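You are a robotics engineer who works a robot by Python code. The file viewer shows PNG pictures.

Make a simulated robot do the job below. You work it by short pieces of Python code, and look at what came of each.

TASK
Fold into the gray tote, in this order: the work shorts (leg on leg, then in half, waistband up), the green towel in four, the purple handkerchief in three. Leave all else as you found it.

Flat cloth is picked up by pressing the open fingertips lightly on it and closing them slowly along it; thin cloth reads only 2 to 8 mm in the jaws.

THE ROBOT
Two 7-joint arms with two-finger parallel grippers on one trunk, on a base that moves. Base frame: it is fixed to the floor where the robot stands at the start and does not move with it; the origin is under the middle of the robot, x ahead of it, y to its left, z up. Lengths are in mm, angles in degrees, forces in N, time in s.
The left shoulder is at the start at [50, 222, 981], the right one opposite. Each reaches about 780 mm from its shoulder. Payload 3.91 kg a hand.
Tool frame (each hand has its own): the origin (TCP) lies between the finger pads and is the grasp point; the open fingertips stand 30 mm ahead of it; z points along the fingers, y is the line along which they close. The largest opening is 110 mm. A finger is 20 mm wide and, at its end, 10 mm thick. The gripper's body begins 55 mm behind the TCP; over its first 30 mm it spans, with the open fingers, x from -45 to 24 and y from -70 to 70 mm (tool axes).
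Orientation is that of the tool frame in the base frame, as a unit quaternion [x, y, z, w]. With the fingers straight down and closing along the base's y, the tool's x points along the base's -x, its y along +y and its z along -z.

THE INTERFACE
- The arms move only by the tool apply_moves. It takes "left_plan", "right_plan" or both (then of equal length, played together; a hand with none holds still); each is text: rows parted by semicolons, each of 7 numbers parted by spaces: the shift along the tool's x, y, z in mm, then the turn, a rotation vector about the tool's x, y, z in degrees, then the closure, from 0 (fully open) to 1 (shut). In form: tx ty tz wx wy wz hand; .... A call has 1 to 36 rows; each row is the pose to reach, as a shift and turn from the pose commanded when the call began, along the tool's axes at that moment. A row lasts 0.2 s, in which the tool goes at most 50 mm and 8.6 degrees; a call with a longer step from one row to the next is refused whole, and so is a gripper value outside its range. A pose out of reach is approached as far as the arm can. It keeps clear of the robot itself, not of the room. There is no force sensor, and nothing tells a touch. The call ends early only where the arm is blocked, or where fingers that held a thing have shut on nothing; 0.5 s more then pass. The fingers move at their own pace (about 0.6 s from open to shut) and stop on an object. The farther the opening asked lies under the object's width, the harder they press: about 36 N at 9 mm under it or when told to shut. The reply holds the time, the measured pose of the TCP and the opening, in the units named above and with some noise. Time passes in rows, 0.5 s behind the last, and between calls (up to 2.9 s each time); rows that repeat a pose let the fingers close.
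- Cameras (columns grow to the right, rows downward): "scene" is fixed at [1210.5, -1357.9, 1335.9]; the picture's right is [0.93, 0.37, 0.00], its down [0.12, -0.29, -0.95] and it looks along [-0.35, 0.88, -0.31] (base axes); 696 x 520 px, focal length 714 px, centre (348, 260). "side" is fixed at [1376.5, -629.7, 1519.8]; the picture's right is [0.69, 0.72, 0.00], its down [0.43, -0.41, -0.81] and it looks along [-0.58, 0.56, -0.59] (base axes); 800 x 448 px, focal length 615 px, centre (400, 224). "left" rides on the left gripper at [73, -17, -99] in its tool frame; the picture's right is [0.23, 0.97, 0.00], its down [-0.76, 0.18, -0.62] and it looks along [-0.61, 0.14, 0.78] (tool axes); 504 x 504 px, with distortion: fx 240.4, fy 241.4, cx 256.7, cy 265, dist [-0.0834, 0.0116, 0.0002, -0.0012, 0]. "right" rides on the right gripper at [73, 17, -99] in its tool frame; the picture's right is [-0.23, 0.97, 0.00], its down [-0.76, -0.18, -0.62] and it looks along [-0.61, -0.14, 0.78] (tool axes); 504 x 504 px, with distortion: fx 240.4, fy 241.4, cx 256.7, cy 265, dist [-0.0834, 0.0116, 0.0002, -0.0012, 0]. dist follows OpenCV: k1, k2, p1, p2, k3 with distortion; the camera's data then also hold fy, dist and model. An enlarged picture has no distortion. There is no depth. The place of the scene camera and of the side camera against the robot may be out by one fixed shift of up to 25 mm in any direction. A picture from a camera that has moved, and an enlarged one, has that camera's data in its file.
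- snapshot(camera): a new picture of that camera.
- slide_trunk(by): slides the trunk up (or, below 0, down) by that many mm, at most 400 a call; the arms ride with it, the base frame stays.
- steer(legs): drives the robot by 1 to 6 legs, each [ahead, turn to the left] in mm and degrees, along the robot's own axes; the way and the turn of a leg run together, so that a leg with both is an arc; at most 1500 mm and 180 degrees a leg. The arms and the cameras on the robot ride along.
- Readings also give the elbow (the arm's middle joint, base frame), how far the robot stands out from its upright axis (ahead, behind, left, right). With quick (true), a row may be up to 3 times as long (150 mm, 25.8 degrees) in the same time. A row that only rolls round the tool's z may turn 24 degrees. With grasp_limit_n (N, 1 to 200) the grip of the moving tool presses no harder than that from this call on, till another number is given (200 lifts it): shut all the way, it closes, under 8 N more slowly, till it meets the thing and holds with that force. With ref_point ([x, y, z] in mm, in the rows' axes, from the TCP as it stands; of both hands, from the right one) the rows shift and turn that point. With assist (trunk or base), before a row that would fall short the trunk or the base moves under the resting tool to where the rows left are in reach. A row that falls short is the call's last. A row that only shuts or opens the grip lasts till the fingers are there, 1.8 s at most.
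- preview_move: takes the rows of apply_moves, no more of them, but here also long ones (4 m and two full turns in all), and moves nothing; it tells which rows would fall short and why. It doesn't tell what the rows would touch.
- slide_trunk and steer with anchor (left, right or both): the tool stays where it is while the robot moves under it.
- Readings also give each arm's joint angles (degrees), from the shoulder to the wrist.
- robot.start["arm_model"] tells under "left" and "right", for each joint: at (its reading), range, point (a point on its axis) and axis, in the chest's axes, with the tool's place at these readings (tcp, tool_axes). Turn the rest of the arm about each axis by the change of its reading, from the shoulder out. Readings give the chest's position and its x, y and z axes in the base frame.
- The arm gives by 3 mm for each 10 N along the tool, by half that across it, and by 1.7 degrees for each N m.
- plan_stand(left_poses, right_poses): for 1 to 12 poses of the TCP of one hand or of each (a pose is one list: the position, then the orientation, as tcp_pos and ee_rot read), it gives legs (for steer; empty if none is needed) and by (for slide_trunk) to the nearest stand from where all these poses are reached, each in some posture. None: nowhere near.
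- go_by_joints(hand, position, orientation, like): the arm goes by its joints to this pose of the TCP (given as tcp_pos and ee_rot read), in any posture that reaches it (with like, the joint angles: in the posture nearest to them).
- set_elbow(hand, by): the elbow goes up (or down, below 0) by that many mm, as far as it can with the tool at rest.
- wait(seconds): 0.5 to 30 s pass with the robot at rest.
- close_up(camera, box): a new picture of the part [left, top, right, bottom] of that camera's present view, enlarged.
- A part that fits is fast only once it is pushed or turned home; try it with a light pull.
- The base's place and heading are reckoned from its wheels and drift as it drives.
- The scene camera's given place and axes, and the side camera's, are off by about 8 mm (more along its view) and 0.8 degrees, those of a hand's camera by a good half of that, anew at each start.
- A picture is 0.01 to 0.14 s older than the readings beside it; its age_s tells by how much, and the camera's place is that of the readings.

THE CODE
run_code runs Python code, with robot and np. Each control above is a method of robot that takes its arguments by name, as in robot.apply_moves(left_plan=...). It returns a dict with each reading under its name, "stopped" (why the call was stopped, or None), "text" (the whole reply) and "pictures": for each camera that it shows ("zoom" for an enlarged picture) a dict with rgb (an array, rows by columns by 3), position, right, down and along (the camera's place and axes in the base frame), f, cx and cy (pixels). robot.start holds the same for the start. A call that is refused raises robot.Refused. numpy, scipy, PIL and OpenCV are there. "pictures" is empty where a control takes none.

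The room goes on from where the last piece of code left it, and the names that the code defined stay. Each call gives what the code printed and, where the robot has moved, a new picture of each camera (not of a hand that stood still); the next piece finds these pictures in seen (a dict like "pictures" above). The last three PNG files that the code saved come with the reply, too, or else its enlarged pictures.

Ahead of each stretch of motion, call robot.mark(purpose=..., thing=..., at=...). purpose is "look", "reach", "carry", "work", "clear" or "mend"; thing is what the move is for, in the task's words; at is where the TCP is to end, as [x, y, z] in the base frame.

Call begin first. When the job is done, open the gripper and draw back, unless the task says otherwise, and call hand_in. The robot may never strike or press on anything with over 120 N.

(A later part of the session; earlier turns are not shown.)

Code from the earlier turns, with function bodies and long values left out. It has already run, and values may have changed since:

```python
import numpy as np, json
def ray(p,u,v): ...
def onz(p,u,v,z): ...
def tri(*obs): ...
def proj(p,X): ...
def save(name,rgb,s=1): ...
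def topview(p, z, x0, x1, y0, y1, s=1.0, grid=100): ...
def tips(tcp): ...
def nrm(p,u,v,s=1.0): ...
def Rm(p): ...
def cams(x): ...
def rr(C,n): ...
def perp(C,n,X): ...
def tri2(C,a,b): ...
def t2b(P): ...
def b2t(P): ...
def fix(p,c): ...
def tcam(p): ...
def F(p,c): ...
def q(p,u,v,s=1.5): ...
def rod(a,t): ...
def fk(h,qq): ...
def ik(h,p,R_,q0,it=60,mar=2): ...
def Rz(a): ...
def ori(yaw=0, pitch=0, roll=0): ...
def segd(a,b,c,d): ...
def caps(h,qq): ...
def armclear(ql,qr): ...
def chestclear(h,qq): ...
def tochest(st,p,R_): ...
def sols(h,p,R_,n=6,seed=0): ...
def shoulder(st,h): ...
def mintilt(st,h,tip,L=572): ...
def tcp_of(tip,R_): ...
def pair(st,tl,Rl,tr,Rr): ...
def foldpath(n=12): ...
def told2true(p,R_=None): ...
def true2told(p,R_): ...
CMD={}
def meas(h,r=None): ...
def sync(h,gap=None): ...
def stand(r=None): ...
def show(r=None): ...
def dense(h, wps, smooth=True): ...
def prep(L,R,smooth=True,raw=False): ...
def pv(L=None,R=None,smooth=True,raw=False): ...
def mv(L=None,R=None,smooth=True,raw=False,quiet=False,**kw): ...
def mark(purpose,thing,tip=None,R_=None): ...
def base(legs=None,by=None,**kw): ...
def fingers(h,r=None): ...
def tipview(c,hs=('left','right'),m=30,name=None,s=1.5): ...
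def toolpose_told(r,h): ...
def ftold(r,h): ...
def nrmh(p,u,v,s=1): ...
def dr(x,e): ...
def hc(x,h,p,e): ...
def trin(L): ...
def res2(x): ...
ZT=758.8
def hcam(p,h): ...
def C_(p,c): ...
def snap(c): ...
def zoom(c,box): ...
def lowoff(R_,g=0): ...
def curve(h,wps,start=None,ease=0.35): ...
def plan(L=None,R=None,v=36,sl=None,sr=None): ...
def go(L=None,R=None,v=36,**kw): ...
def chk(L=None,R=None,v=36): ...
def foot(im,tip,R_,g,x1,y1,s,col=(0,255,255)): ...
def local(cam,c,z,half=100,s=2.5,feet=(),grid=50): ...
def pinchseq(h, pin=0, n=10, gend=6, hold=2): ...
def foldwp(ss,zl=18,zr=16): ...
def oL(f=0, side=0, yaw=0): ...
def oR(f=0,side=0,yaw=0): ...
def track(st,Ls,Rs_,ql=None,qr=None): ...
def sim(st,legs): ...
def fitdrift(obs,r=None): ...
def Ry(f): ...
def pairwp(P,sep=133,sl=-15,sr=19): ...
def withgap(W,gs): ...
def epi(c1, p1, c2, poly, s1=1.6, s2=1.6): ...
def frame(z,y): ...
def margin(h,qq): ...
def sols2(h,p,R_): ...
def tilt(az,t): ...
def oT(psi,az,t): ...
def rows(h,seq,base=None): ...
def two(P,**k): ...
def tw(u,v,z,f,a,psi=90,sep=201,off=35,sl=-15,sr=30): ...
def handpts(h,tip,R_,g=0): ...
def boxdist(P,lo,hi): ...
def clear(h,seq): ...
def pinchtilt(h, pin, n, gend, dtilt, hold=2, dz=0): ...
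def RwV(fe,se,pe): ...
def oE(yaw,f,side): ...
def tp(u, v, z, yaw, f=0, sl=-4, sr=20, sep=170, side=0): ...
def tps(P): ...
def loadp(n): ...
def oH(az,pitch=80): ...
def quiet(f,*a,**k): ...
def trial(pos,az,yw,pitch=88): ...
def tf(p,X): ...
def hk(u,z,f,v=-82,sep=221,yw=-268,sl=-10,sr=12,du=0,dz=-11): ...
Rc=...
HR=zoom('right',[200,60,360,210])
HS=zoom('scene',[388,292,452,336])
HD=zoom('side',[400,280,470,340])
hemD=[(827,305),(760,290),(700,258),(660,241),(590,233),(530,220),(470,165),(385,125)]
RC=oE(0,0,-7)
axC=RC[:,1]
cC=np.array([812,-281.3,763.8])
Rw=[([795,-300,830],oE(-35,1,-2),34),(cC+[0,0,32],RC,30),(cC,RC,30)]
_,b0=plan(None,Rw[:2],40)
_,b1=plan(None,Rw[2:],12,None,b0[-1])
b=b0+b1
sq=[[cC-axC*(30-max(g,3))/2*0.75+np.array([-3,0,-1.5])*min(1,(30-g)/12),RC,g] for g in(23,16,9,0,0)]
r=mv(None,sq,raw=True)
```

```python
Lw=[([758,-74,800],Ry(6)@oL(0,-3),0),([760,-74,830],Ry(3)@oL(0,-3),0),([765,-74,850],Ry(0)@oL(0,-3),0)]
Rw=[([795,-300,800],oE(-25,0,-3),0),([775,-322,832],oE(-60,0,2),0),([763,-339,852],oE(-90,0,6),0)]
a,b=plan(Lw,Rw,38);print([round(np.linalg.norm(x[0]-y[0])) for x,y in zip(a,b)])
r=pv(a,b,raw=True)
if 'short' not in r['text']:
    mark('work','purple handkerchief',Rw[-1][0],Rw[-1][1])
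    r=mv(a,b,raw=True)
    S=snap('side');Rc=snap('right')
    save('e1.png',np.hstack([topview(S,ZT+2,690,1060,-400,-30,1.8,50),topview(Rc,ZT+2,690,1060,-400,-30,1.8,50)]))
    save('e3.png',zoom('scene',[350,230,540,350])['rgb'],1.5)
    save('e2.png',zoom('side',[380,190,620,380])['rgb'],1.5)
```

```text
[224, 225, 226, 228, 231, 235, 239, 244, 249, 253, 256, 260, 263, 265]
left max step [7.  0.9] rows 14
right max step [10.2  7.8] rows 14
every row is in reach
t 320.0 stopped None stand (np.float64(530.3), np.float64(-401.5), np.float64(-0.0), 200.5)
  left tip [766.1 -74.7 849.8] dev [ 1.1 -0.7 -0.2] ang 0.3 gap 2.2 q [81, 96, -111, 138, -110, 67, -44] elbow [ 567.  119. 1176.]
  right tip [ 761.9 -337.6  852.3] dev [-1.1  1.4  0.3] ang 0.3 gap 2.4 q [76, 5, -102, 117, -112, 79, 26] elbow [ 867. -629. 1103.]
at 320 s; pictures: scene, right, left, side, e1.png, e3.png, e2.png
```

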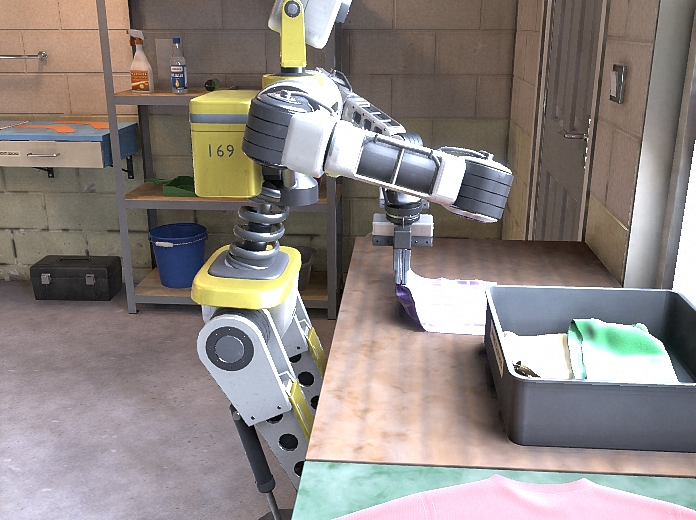

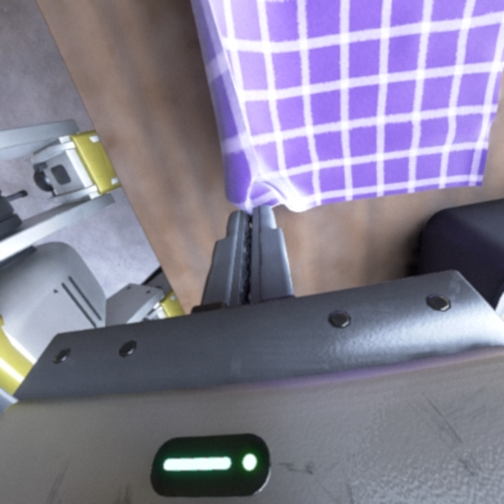

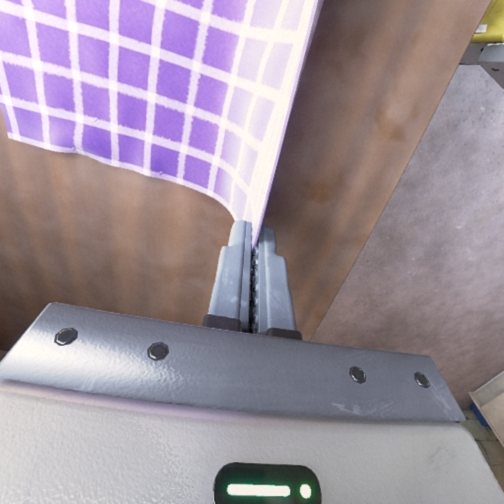

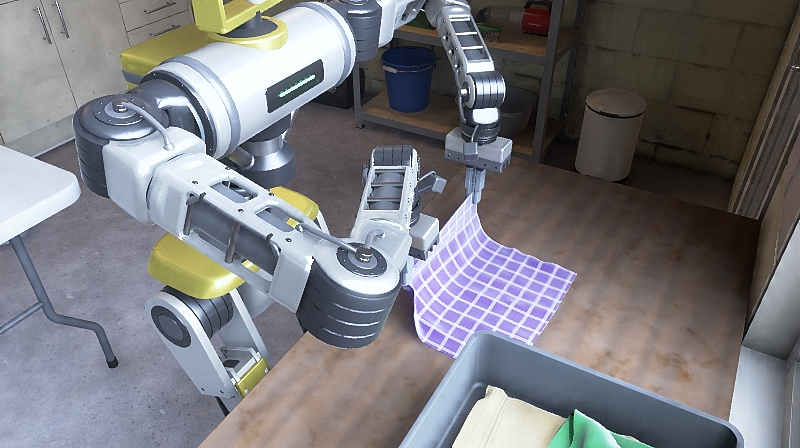

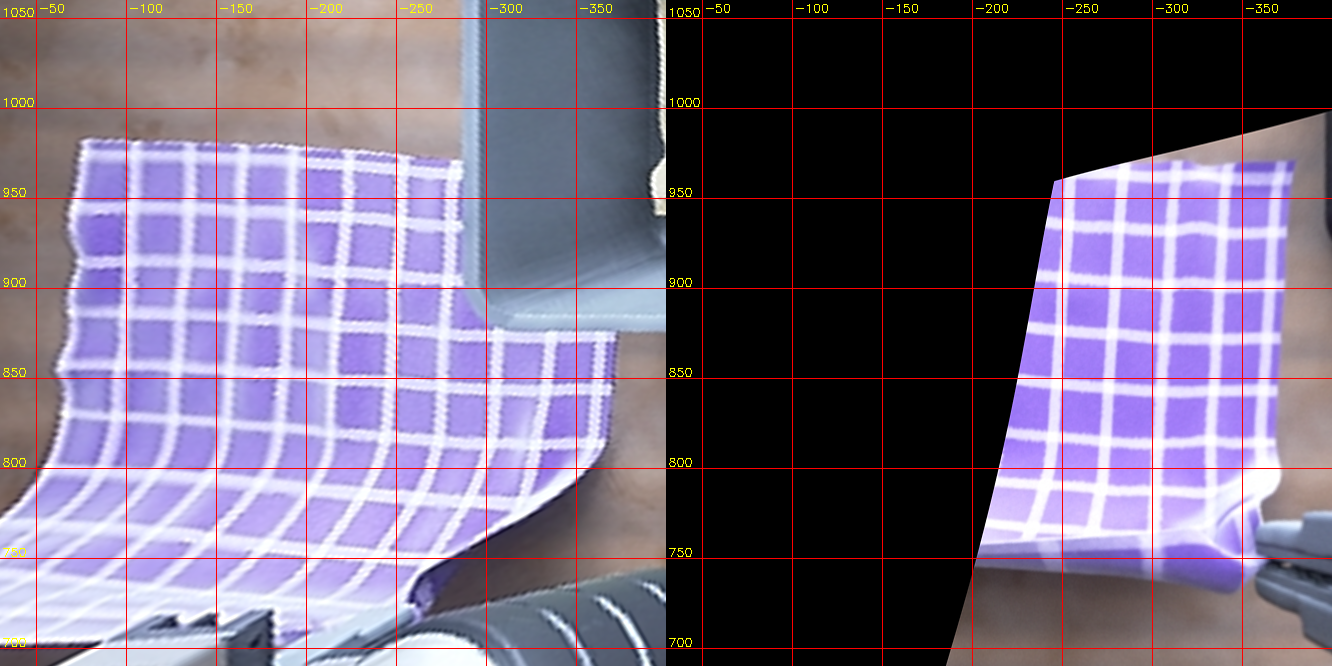

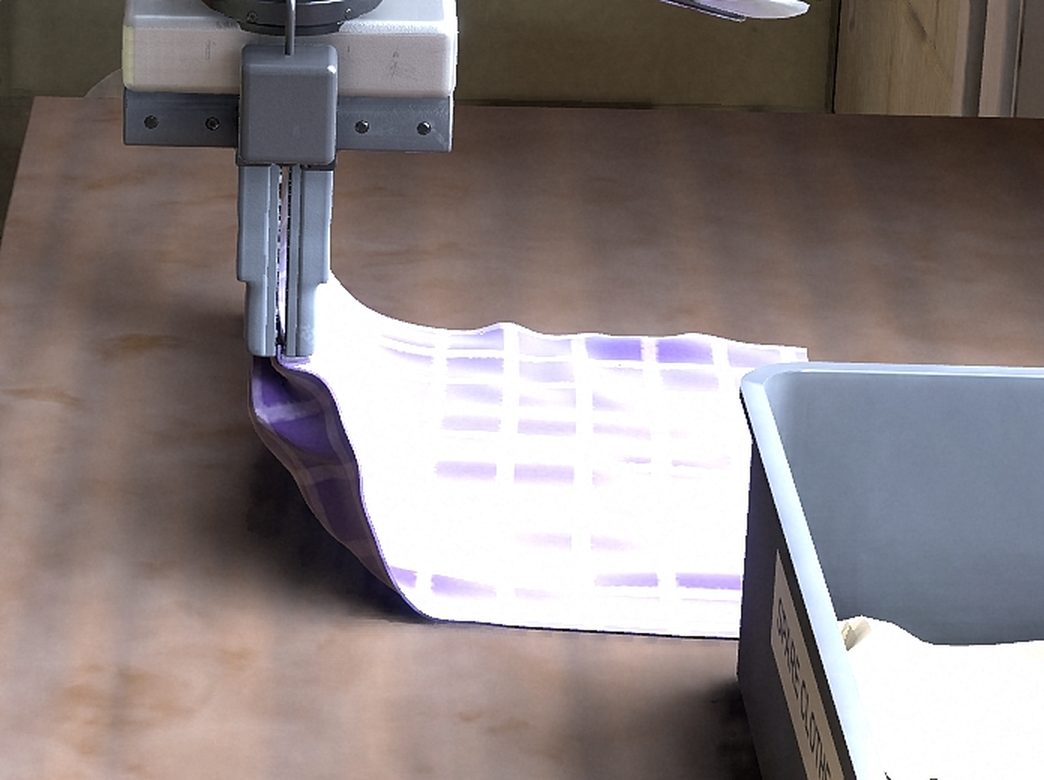

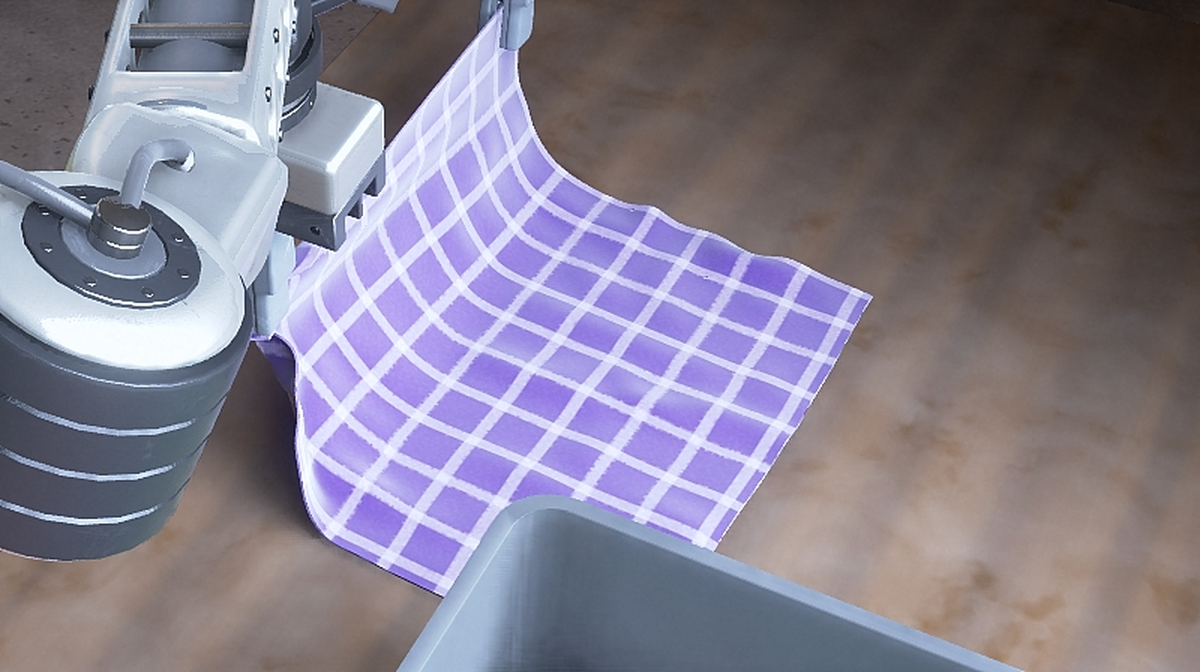

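```python
Lw=[([793,-78,838],Ry(-9)@oL(0,-2),0),([830,-81,808],Ry(-19)@oL(0,-1),0),([856,-84,774],Ry(-27)@oL(0,0),0)]
Rw=[([786,-347,838],oE(-91,-9,0),0),([821,-352,808],oE(-92,-19,-6),0),([847,-355,774],oE(-92,-25,-11),0)]
a,b=plan(Lw,Rw,20);print([round(np.linalg.norm(x[0]-y[0])) for x,y in zip(a,b)],clear('left',a),clear('right',b))
r=pv(a,b,raw=True)
if 'short' not in r['text'] and clear('right',b)[0]>6:
    mark('work','purple handkerchief',Rw[-1][0],Rw[-1][1])
    r=mv(a,b,raw=True)
    S=snap('side');Rc=snap('right');Lc=snap('left')
    save('e1.png',np.hstack([topview(Lc,ZT+3,720,1020,-400,-30,1.8,50),topview(Rc,ZT+3,720,1020,-400,-30,1.8,50)]))
    save('e3.png',zoom('scene',[380,250,540,350])['rgb'],1.5)
    save('e2.png',zoom('side',[380,190,620,380])['rgb'],1.5)
```

```text
[266, 267, 269, 270, 270, 271, 271, 271, 271] (np.float64(214.0), np.float64(769.5)) (np.float64(4.3), np.float64(768.0))
left max step [19.5  3.6] rows 9
right max step [18.9  4.1] rows 9
every row is in reach
at 320 s; pictures: scene, side
```

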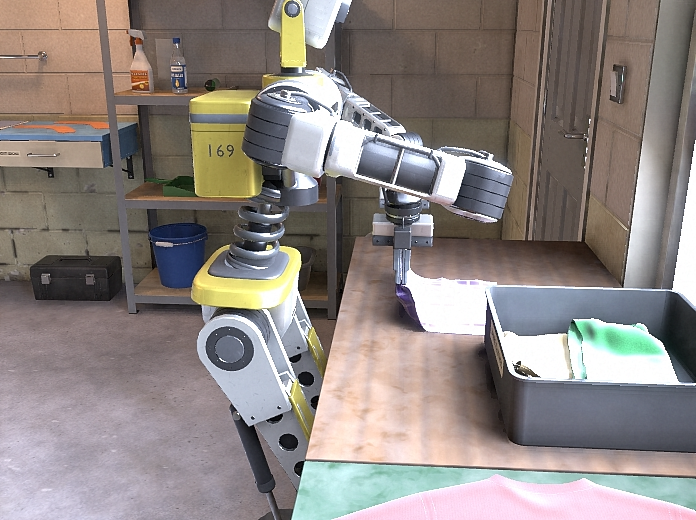

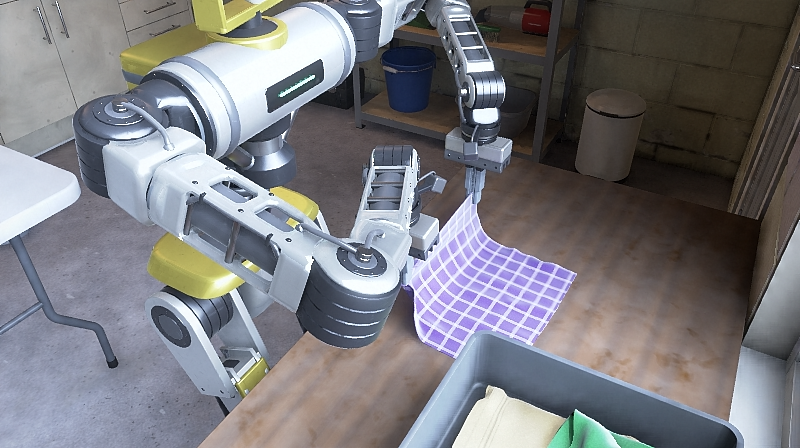

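```python
Rw=[([786,-347,838],oE(-91,-8,-3),0),([821,-352,808],oE(-92,-16,-11),0),([847,-355,774],oE(-92,-22,-17),0)]
a,b=plan(Lw,Rw,20);print([round(np.linalg.norm(x[0]-y[0])) for x,y in zip(a,b)],clear('left',a),clear('right',b))
r=pv(a,b,raw=True)
if 'short' not in r['text'] and clear('right',b)[0]>8:
    mark('work','purple handkerchief',Rw[-1][0],Rw[-1][1])
    r=mv(a,b,raw=True)
    S=snap('side');Rc=snap('right');Lc=snap('left')
    save('e1.png',np.hstack([topview(Lc,ZT+3,720,1020,-400,-30,1.8,50),topview(Rc,ZT+3,720,1020,-400,-30,1.8,50)]))
    save('e3.png',zoom('scene',[380,250,540,350])['rgb'],1.5)
    save('e2.png',zoom('side',[380,190,620,380])['rgb'],1.5)
```

```text
[266, 267, 268, 269, 270, 271, 271, 271, 271, 271] (np.float64(214.0), np.float64(769.5)) (np.float64(13.3), np.float64(767.5))
left max step [17.9  3.2] rows 10
right max step [17.7  3.8] rows 10
every row is in reach
t 322.6 stopped None stand (np.float64(530.3), np.float64(-401.5), np.float64(-0.0), 200.6)
  left tip [857.3 -84.4 774.6] dev [ 1.3 -0.4  0.6] ang 0.3 gap 2.2 q [74, 55, -109, 90, -84, 80, -57] elbow [ 756.   55. 1125.]
  right tip [ 845.1 -352.8  774.5] dev [-1.9  2.2  0.5] ang 0.3 gap 2.4 q [68, -11, -105, 61, -88, 93, -17] elbow [ 844. -549. 1069.]
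at 323 s; pictures: scene, right, left, side, e1.png, e3.png, e2.png
```

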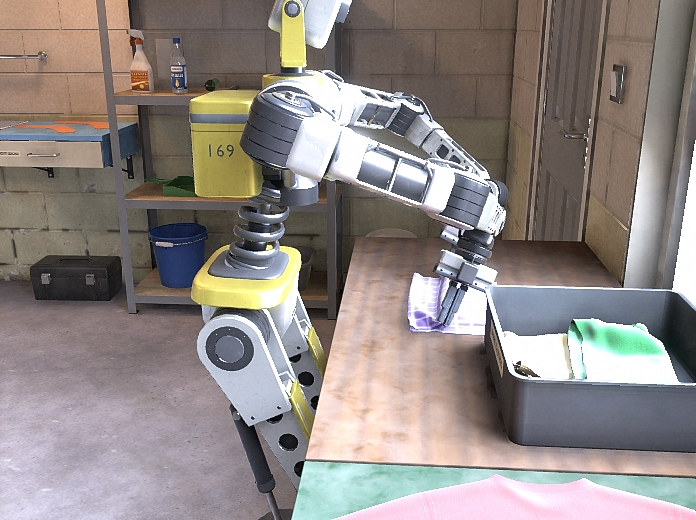

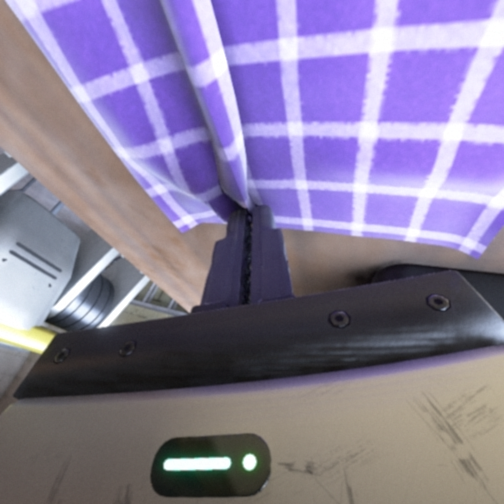

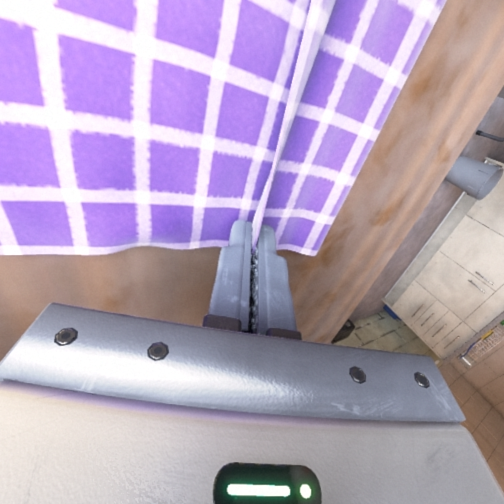

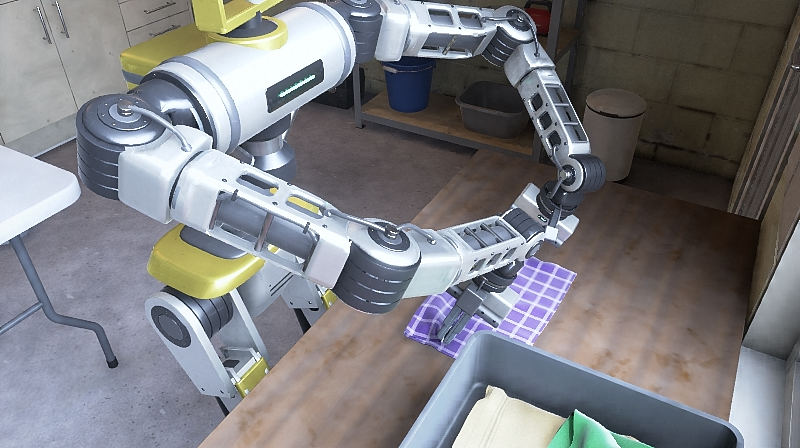

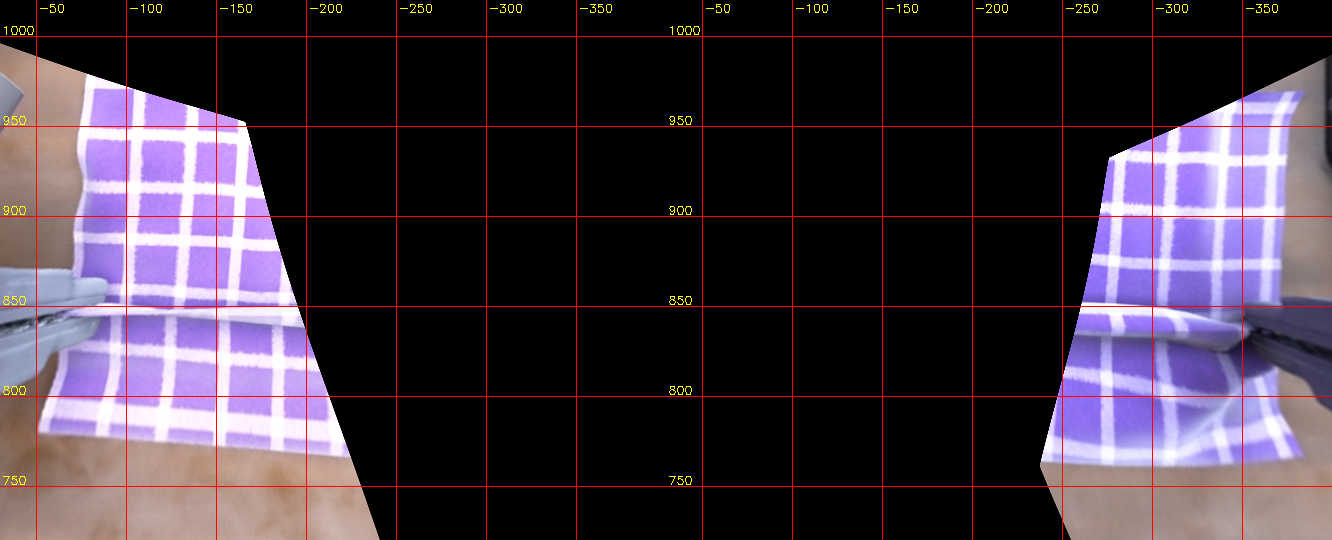

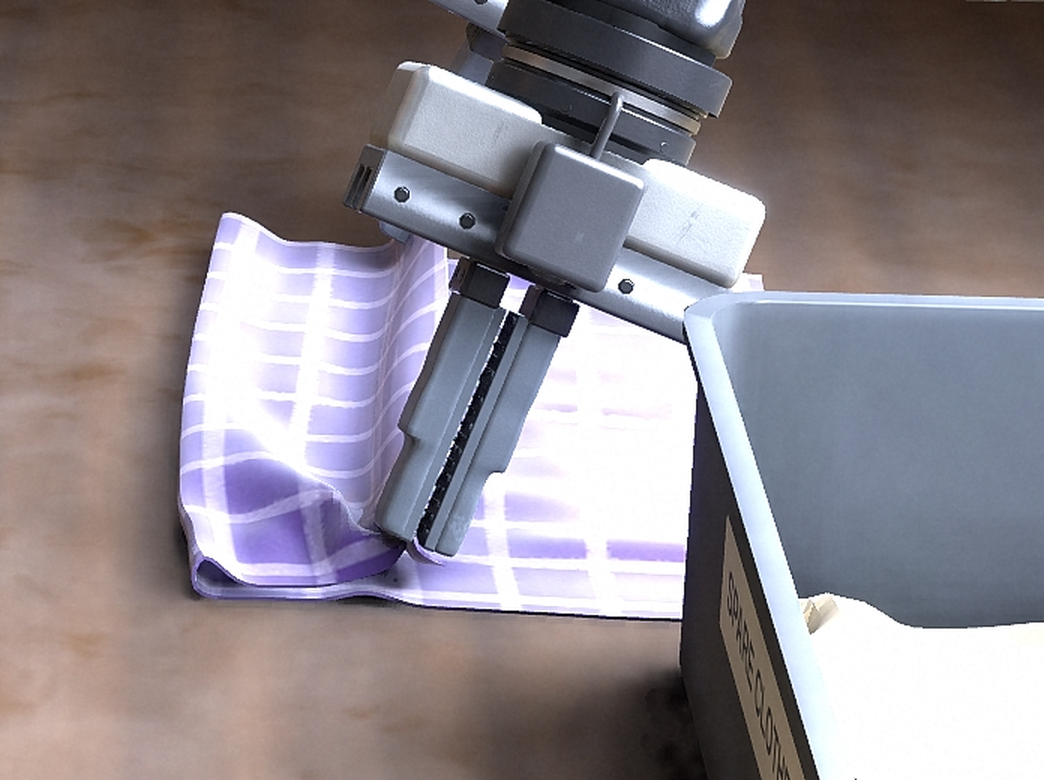

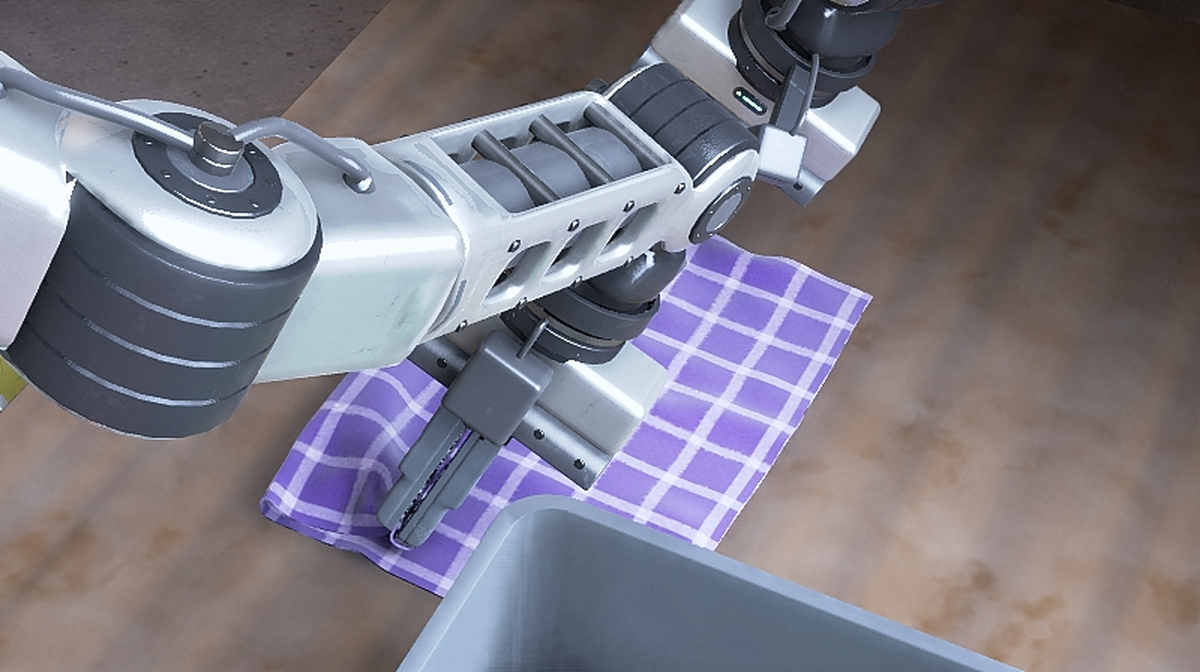

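```python
PL,RL0,_=CMD['left'];PR,RR0,_=CMD['right']
def farax(R_): 
    y=R_[:,1];return y if y[0]>0 else -y
RL1=Ry(-14)@oL(0,0);RR1=oE(-92,-12,-14)
Lw=[(PL+farax(RL0)*5+[2,0,4],RL0,12),(PL+[22,0,-1],Ry(-20)@oL(0,0),20),(PL+[42,-1,-5],RL1,26)]
Rw=[(PR+farax(RR0)*5+[2,0,4],RR0,12),(PR+[22,1,0],oE(-92,-17,-16),20),(PR+[40,2,-3],RR1,26)]
a,b=plan(Lw,Rw,14);print(clear('left',a),clear('right',b))
print([(x[0]-farax(x[1])*x[2]/2).round(1).tolist() for x in a])
r=pv(a,b,raw=True)
if 'short' not in r['text'] and clear('right',b)[0]>8:
    mark('clear','purple handkerchief',Rw[-1][0],Rw[-1][1])
    r=mv(a,b,raw=True)
    S=snap('side');Rc=snap('right');Lc=snap('left')
    save('e1.png',np.hstack([topview(Lc,ZT+3,720,1020,-400,-30,1.8,50),topview(Rc,ZT+3,720,1020,-400,-30,1.8,50)]))
    save('e3.png',zoom('scene',[380,250,540,350])['rgb'],1.5)
```

```text
(np.float64(213.0), np.float64(763.4)) (np.float64(14.6), np.float64(764.0))
[[857.0, -84.0, 777.8], [860.3, -84.0, 778.5], [863.9, -84.0, 777.7], [868.1, -84.0, 776.5], [874.0, -84.2, 775.1], [880.1, -84.6, 773.6], [885.4, -85.0, 772.1]]
left max step [6.3 2.6] rows 7
right max step [5.8 2.1] rows 7
every row is in reach
t 324.7 stopped None stand (np.float64(530.3), np.float64(-401.5), np.float64(-0.0), 200.6)
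  left tip [899.3 -84.6 770.1] dev [1.3 0.4 1.1] ang 0.1 gap 27.1 q [75, 57, -108, 93, -92, 72, -54] elbow [ 750.   60. 1129.]
  right tip [ 885.7 -351.6  770.8] dev [-1.3  1.4 -0.2] ang 0.3 gap 24.5 q [71, -9, -106, 63, -94, 87, -14] elbow [ 852. -558. 1080.]
at 325 s; pictures: scene, right, left, side, e1.png, e3.png
```

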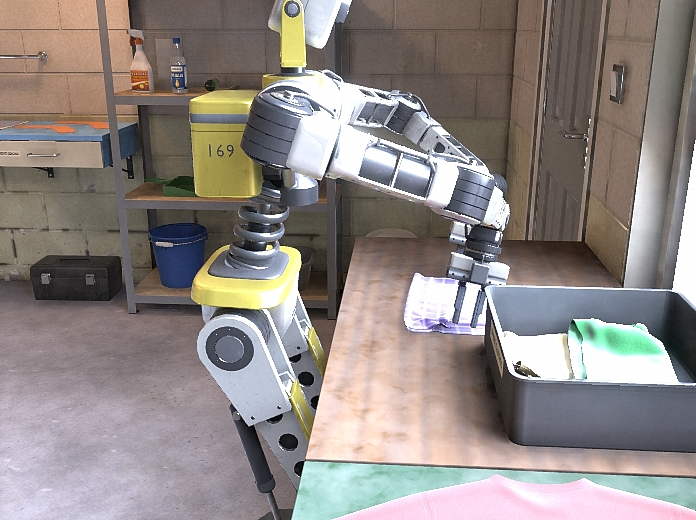

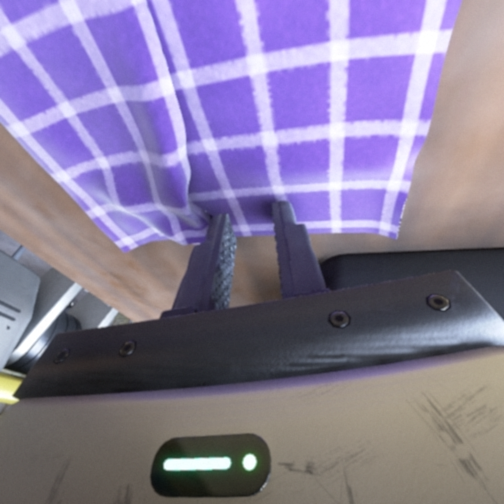

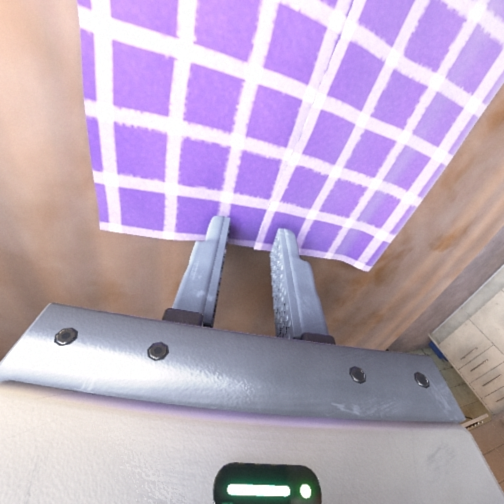

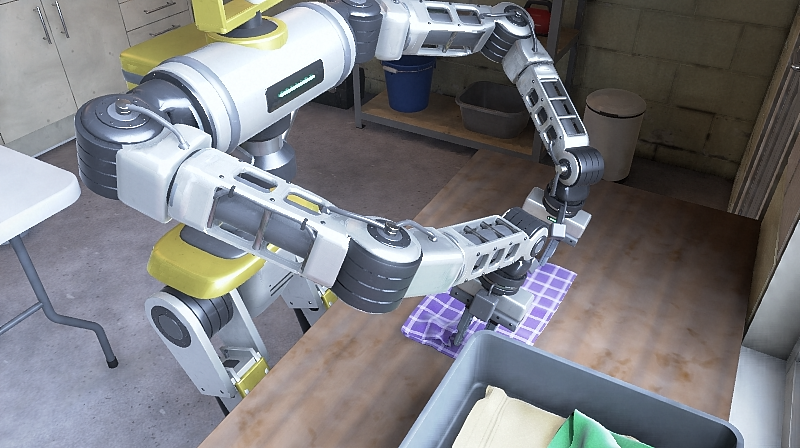

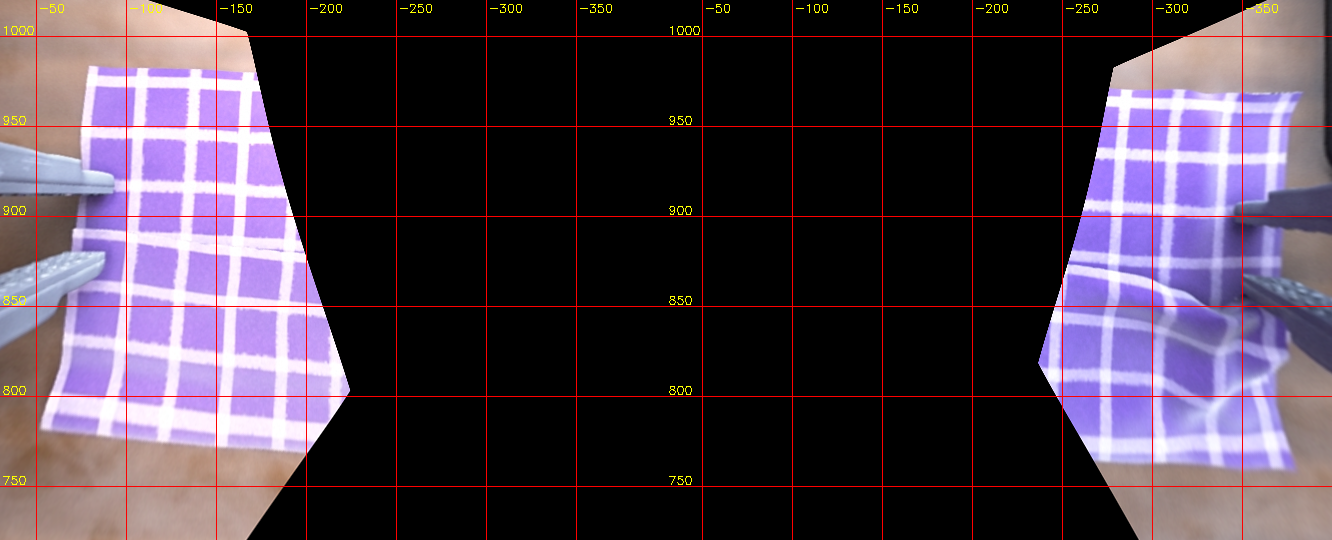

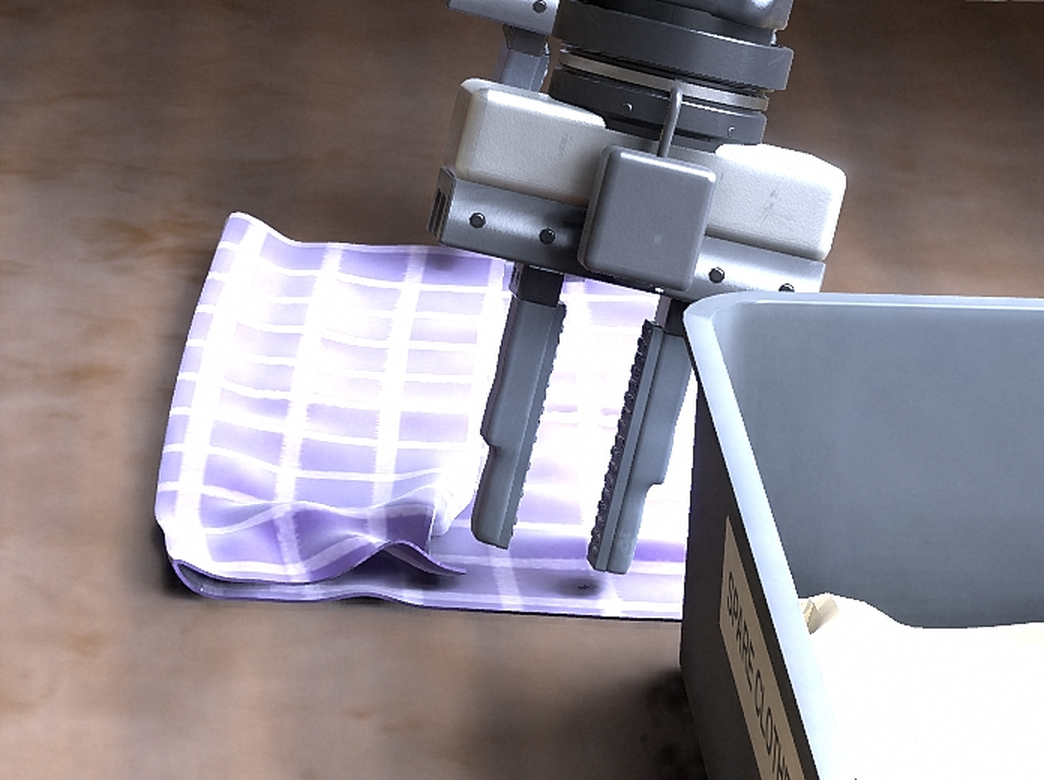

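```python
RLf=oE(88,-1.5,0);RRf=oE(-92,-1.5,-4)
cL=np.array([971,-101,ZT-2.2]);cR=np.array([959.5,-344.5,ZT-1.8])
Lw=[([935,-93,790],oE(89,-7,0),33),(cL+[0,0,22],RLf,36),(cL,RLf,36)]
Rw=[([922,-348,790],oE(-92,-6,-8),33),(cR+[0,0,22],RRf,36),(cR,RRf,36)]
a,b=plan(Lw,Rw,16);print(clear('left',a),clear('right',b))
r=pv(a,b,raw=True)
if 'short' not in r['text'] and clear('right',b)[0]>8:
    mark('reach','purple handkerchief',cR,RRf)
    r=mv(a,b,raw=True)
    save('e2.png',np.hstack([zoom('left',[140,130,370,320])['rgb'],zoom('right',[140,130,370,320])['rgb']]),1.3)
```

```text
(np.float64(195.7), np.float64(755.9)) (np.float64(7.1), np.float64(755.6))
left max step [15.6  2.5] rows 8
right max step [16.6  2.8] rows 8
every row is in reach
at 325 s; pictures: scene, side
```

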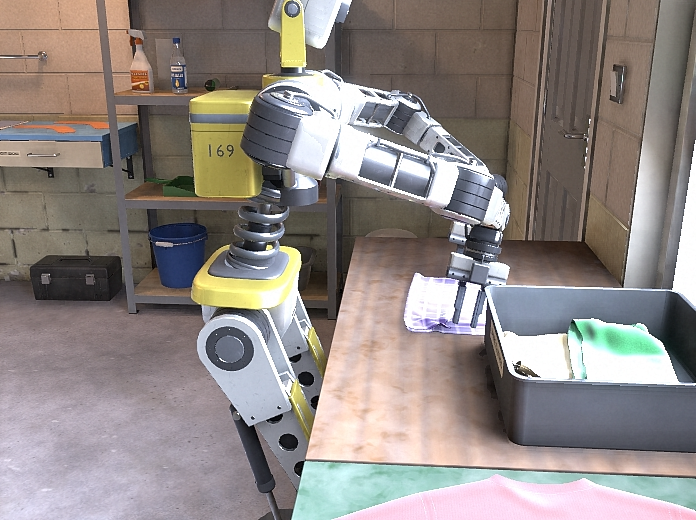

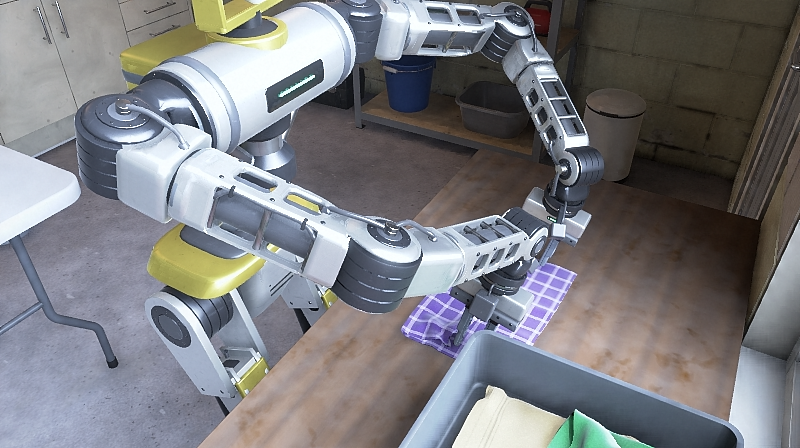

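```python
RRf=oE(-92,-1.5,-5);cR=np.array([959.5,-342,ZT-1.7])
Rw=[([922,-346,790],oE(-92,-6,-9),33),(cR+[0,0,22],RRf,36),(cR,RRf,36)]
a,b=plan(Lw,Rw,16);print(clear('left',a),clear('right',b))
r=pv(a,b,raw=True)
if 'short' not in r['text'] and clear('right',b)[0]>8:
    mark('reach','purple handkerchief',cR,RRf)
    r=mv(a,b,raw=True)
    save('e2.png',np.hstack([zoom('left',[140,130,370,320])['rgb'],zoom('right',[140,130,370,320])['rgb']]),1.3)
```

```text
(np.float64(195.7), np.float64(755.9)) (np.float64(11.2), np.float64(755.6))
left max step [17.9  3. ] rows 7
right max step [18.4  3. ] rows 7
every row is in reach
t 326.7 stopped None stand (np.float64(530.3), np.float64(-401.5), np.float64(-0.0), 200.0)
  left tip [ 972.3 -100.6  760.6] dev [1.3 0.4 4. ] ang 0.3 gap 36.0 q [75, 51, -107, 86, -98, 62, -53] elbow [ 772.   41. 1123.]
  right tip [ 958.  -340.3  761.4] dev [-1.5  1.7  4.3] ang 0.6 gap 34.3 q [71, -7, -105, 59, -100, 75, -18] elbow [ 855. -570. 1082.]
at 327 s; pictures: scene, right, left, side, e2.png
```

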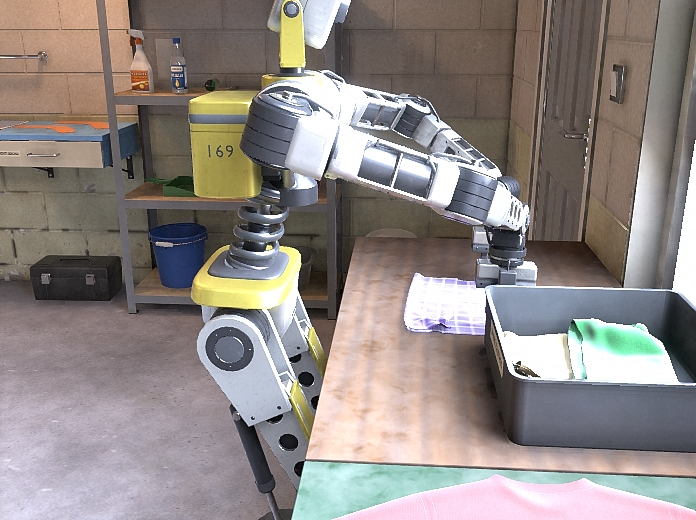

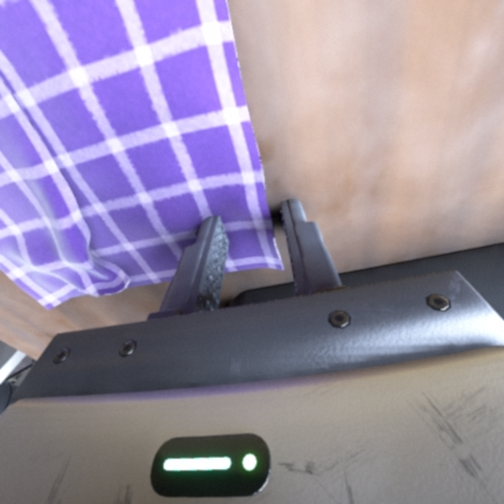

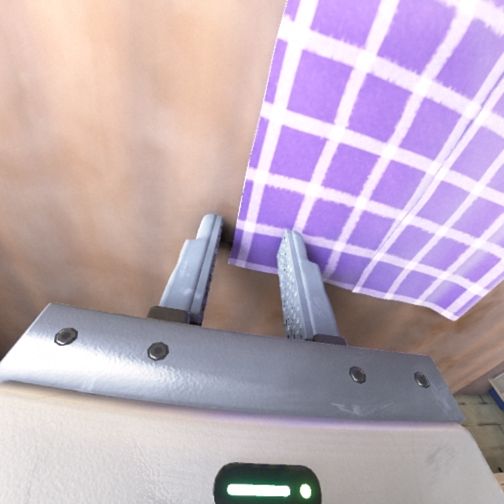

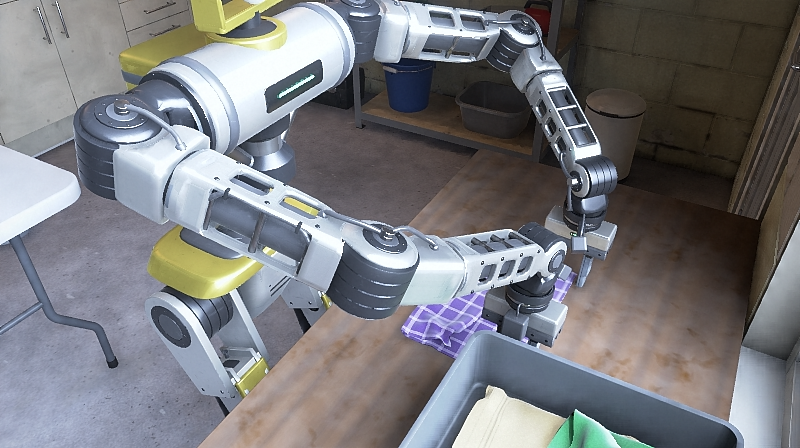

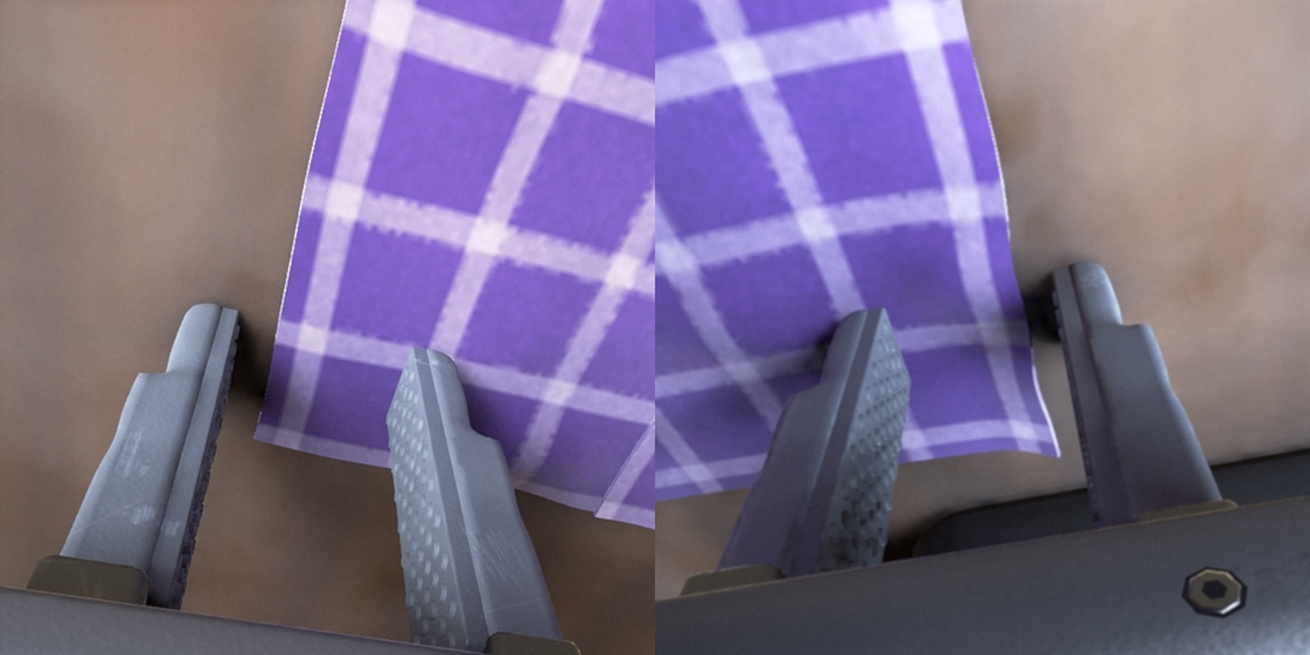

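```python
sl_=pinchtilt('left',1,7,2.5,4,hold=1);sr_=pinchtilt('right',-1,7,2.5,4,hold=1)
print(clear('right',sr_))
mark('reach','purple handkerchief',sr_[-1][0],sr_[-1][1])
r=mv(sl_,sr_,raw=True)
save('e2.png',np.hstack([zoom('left',[140,130,370,320])['rgb'],zoom('right',[140,130,370,320])['rgb']]),1.3)
save('e1.png',zoom('side',[520,240,640,330])['rgb'],1.2)
```

```text
(np.float64(10.9), np.float64(754.4))
t 328.7 stopped None stand (np.float64(530.3), np.float64(-401.5), np.float64(-0.0), 199.8)
  left tip [ 958.1 -100.9  760.8] dev [ 3.9 -0.5  3.9] ang 0.5 gap 2.4 q [75, 52, -107, 87, -95, 65, -55] elbow [ 771.   41. 1122.]
  right tip [ 944.  -339.8  761.8] dev [1.3 1.7 4.4] ang 0.6 gap 2.2 q [71, -7, -104, 59, -98, 77, -18] elbow [ 854. -570. 1079.]
at 329 s; pictures: scene, right, left, side, e2.png, e1.png
```

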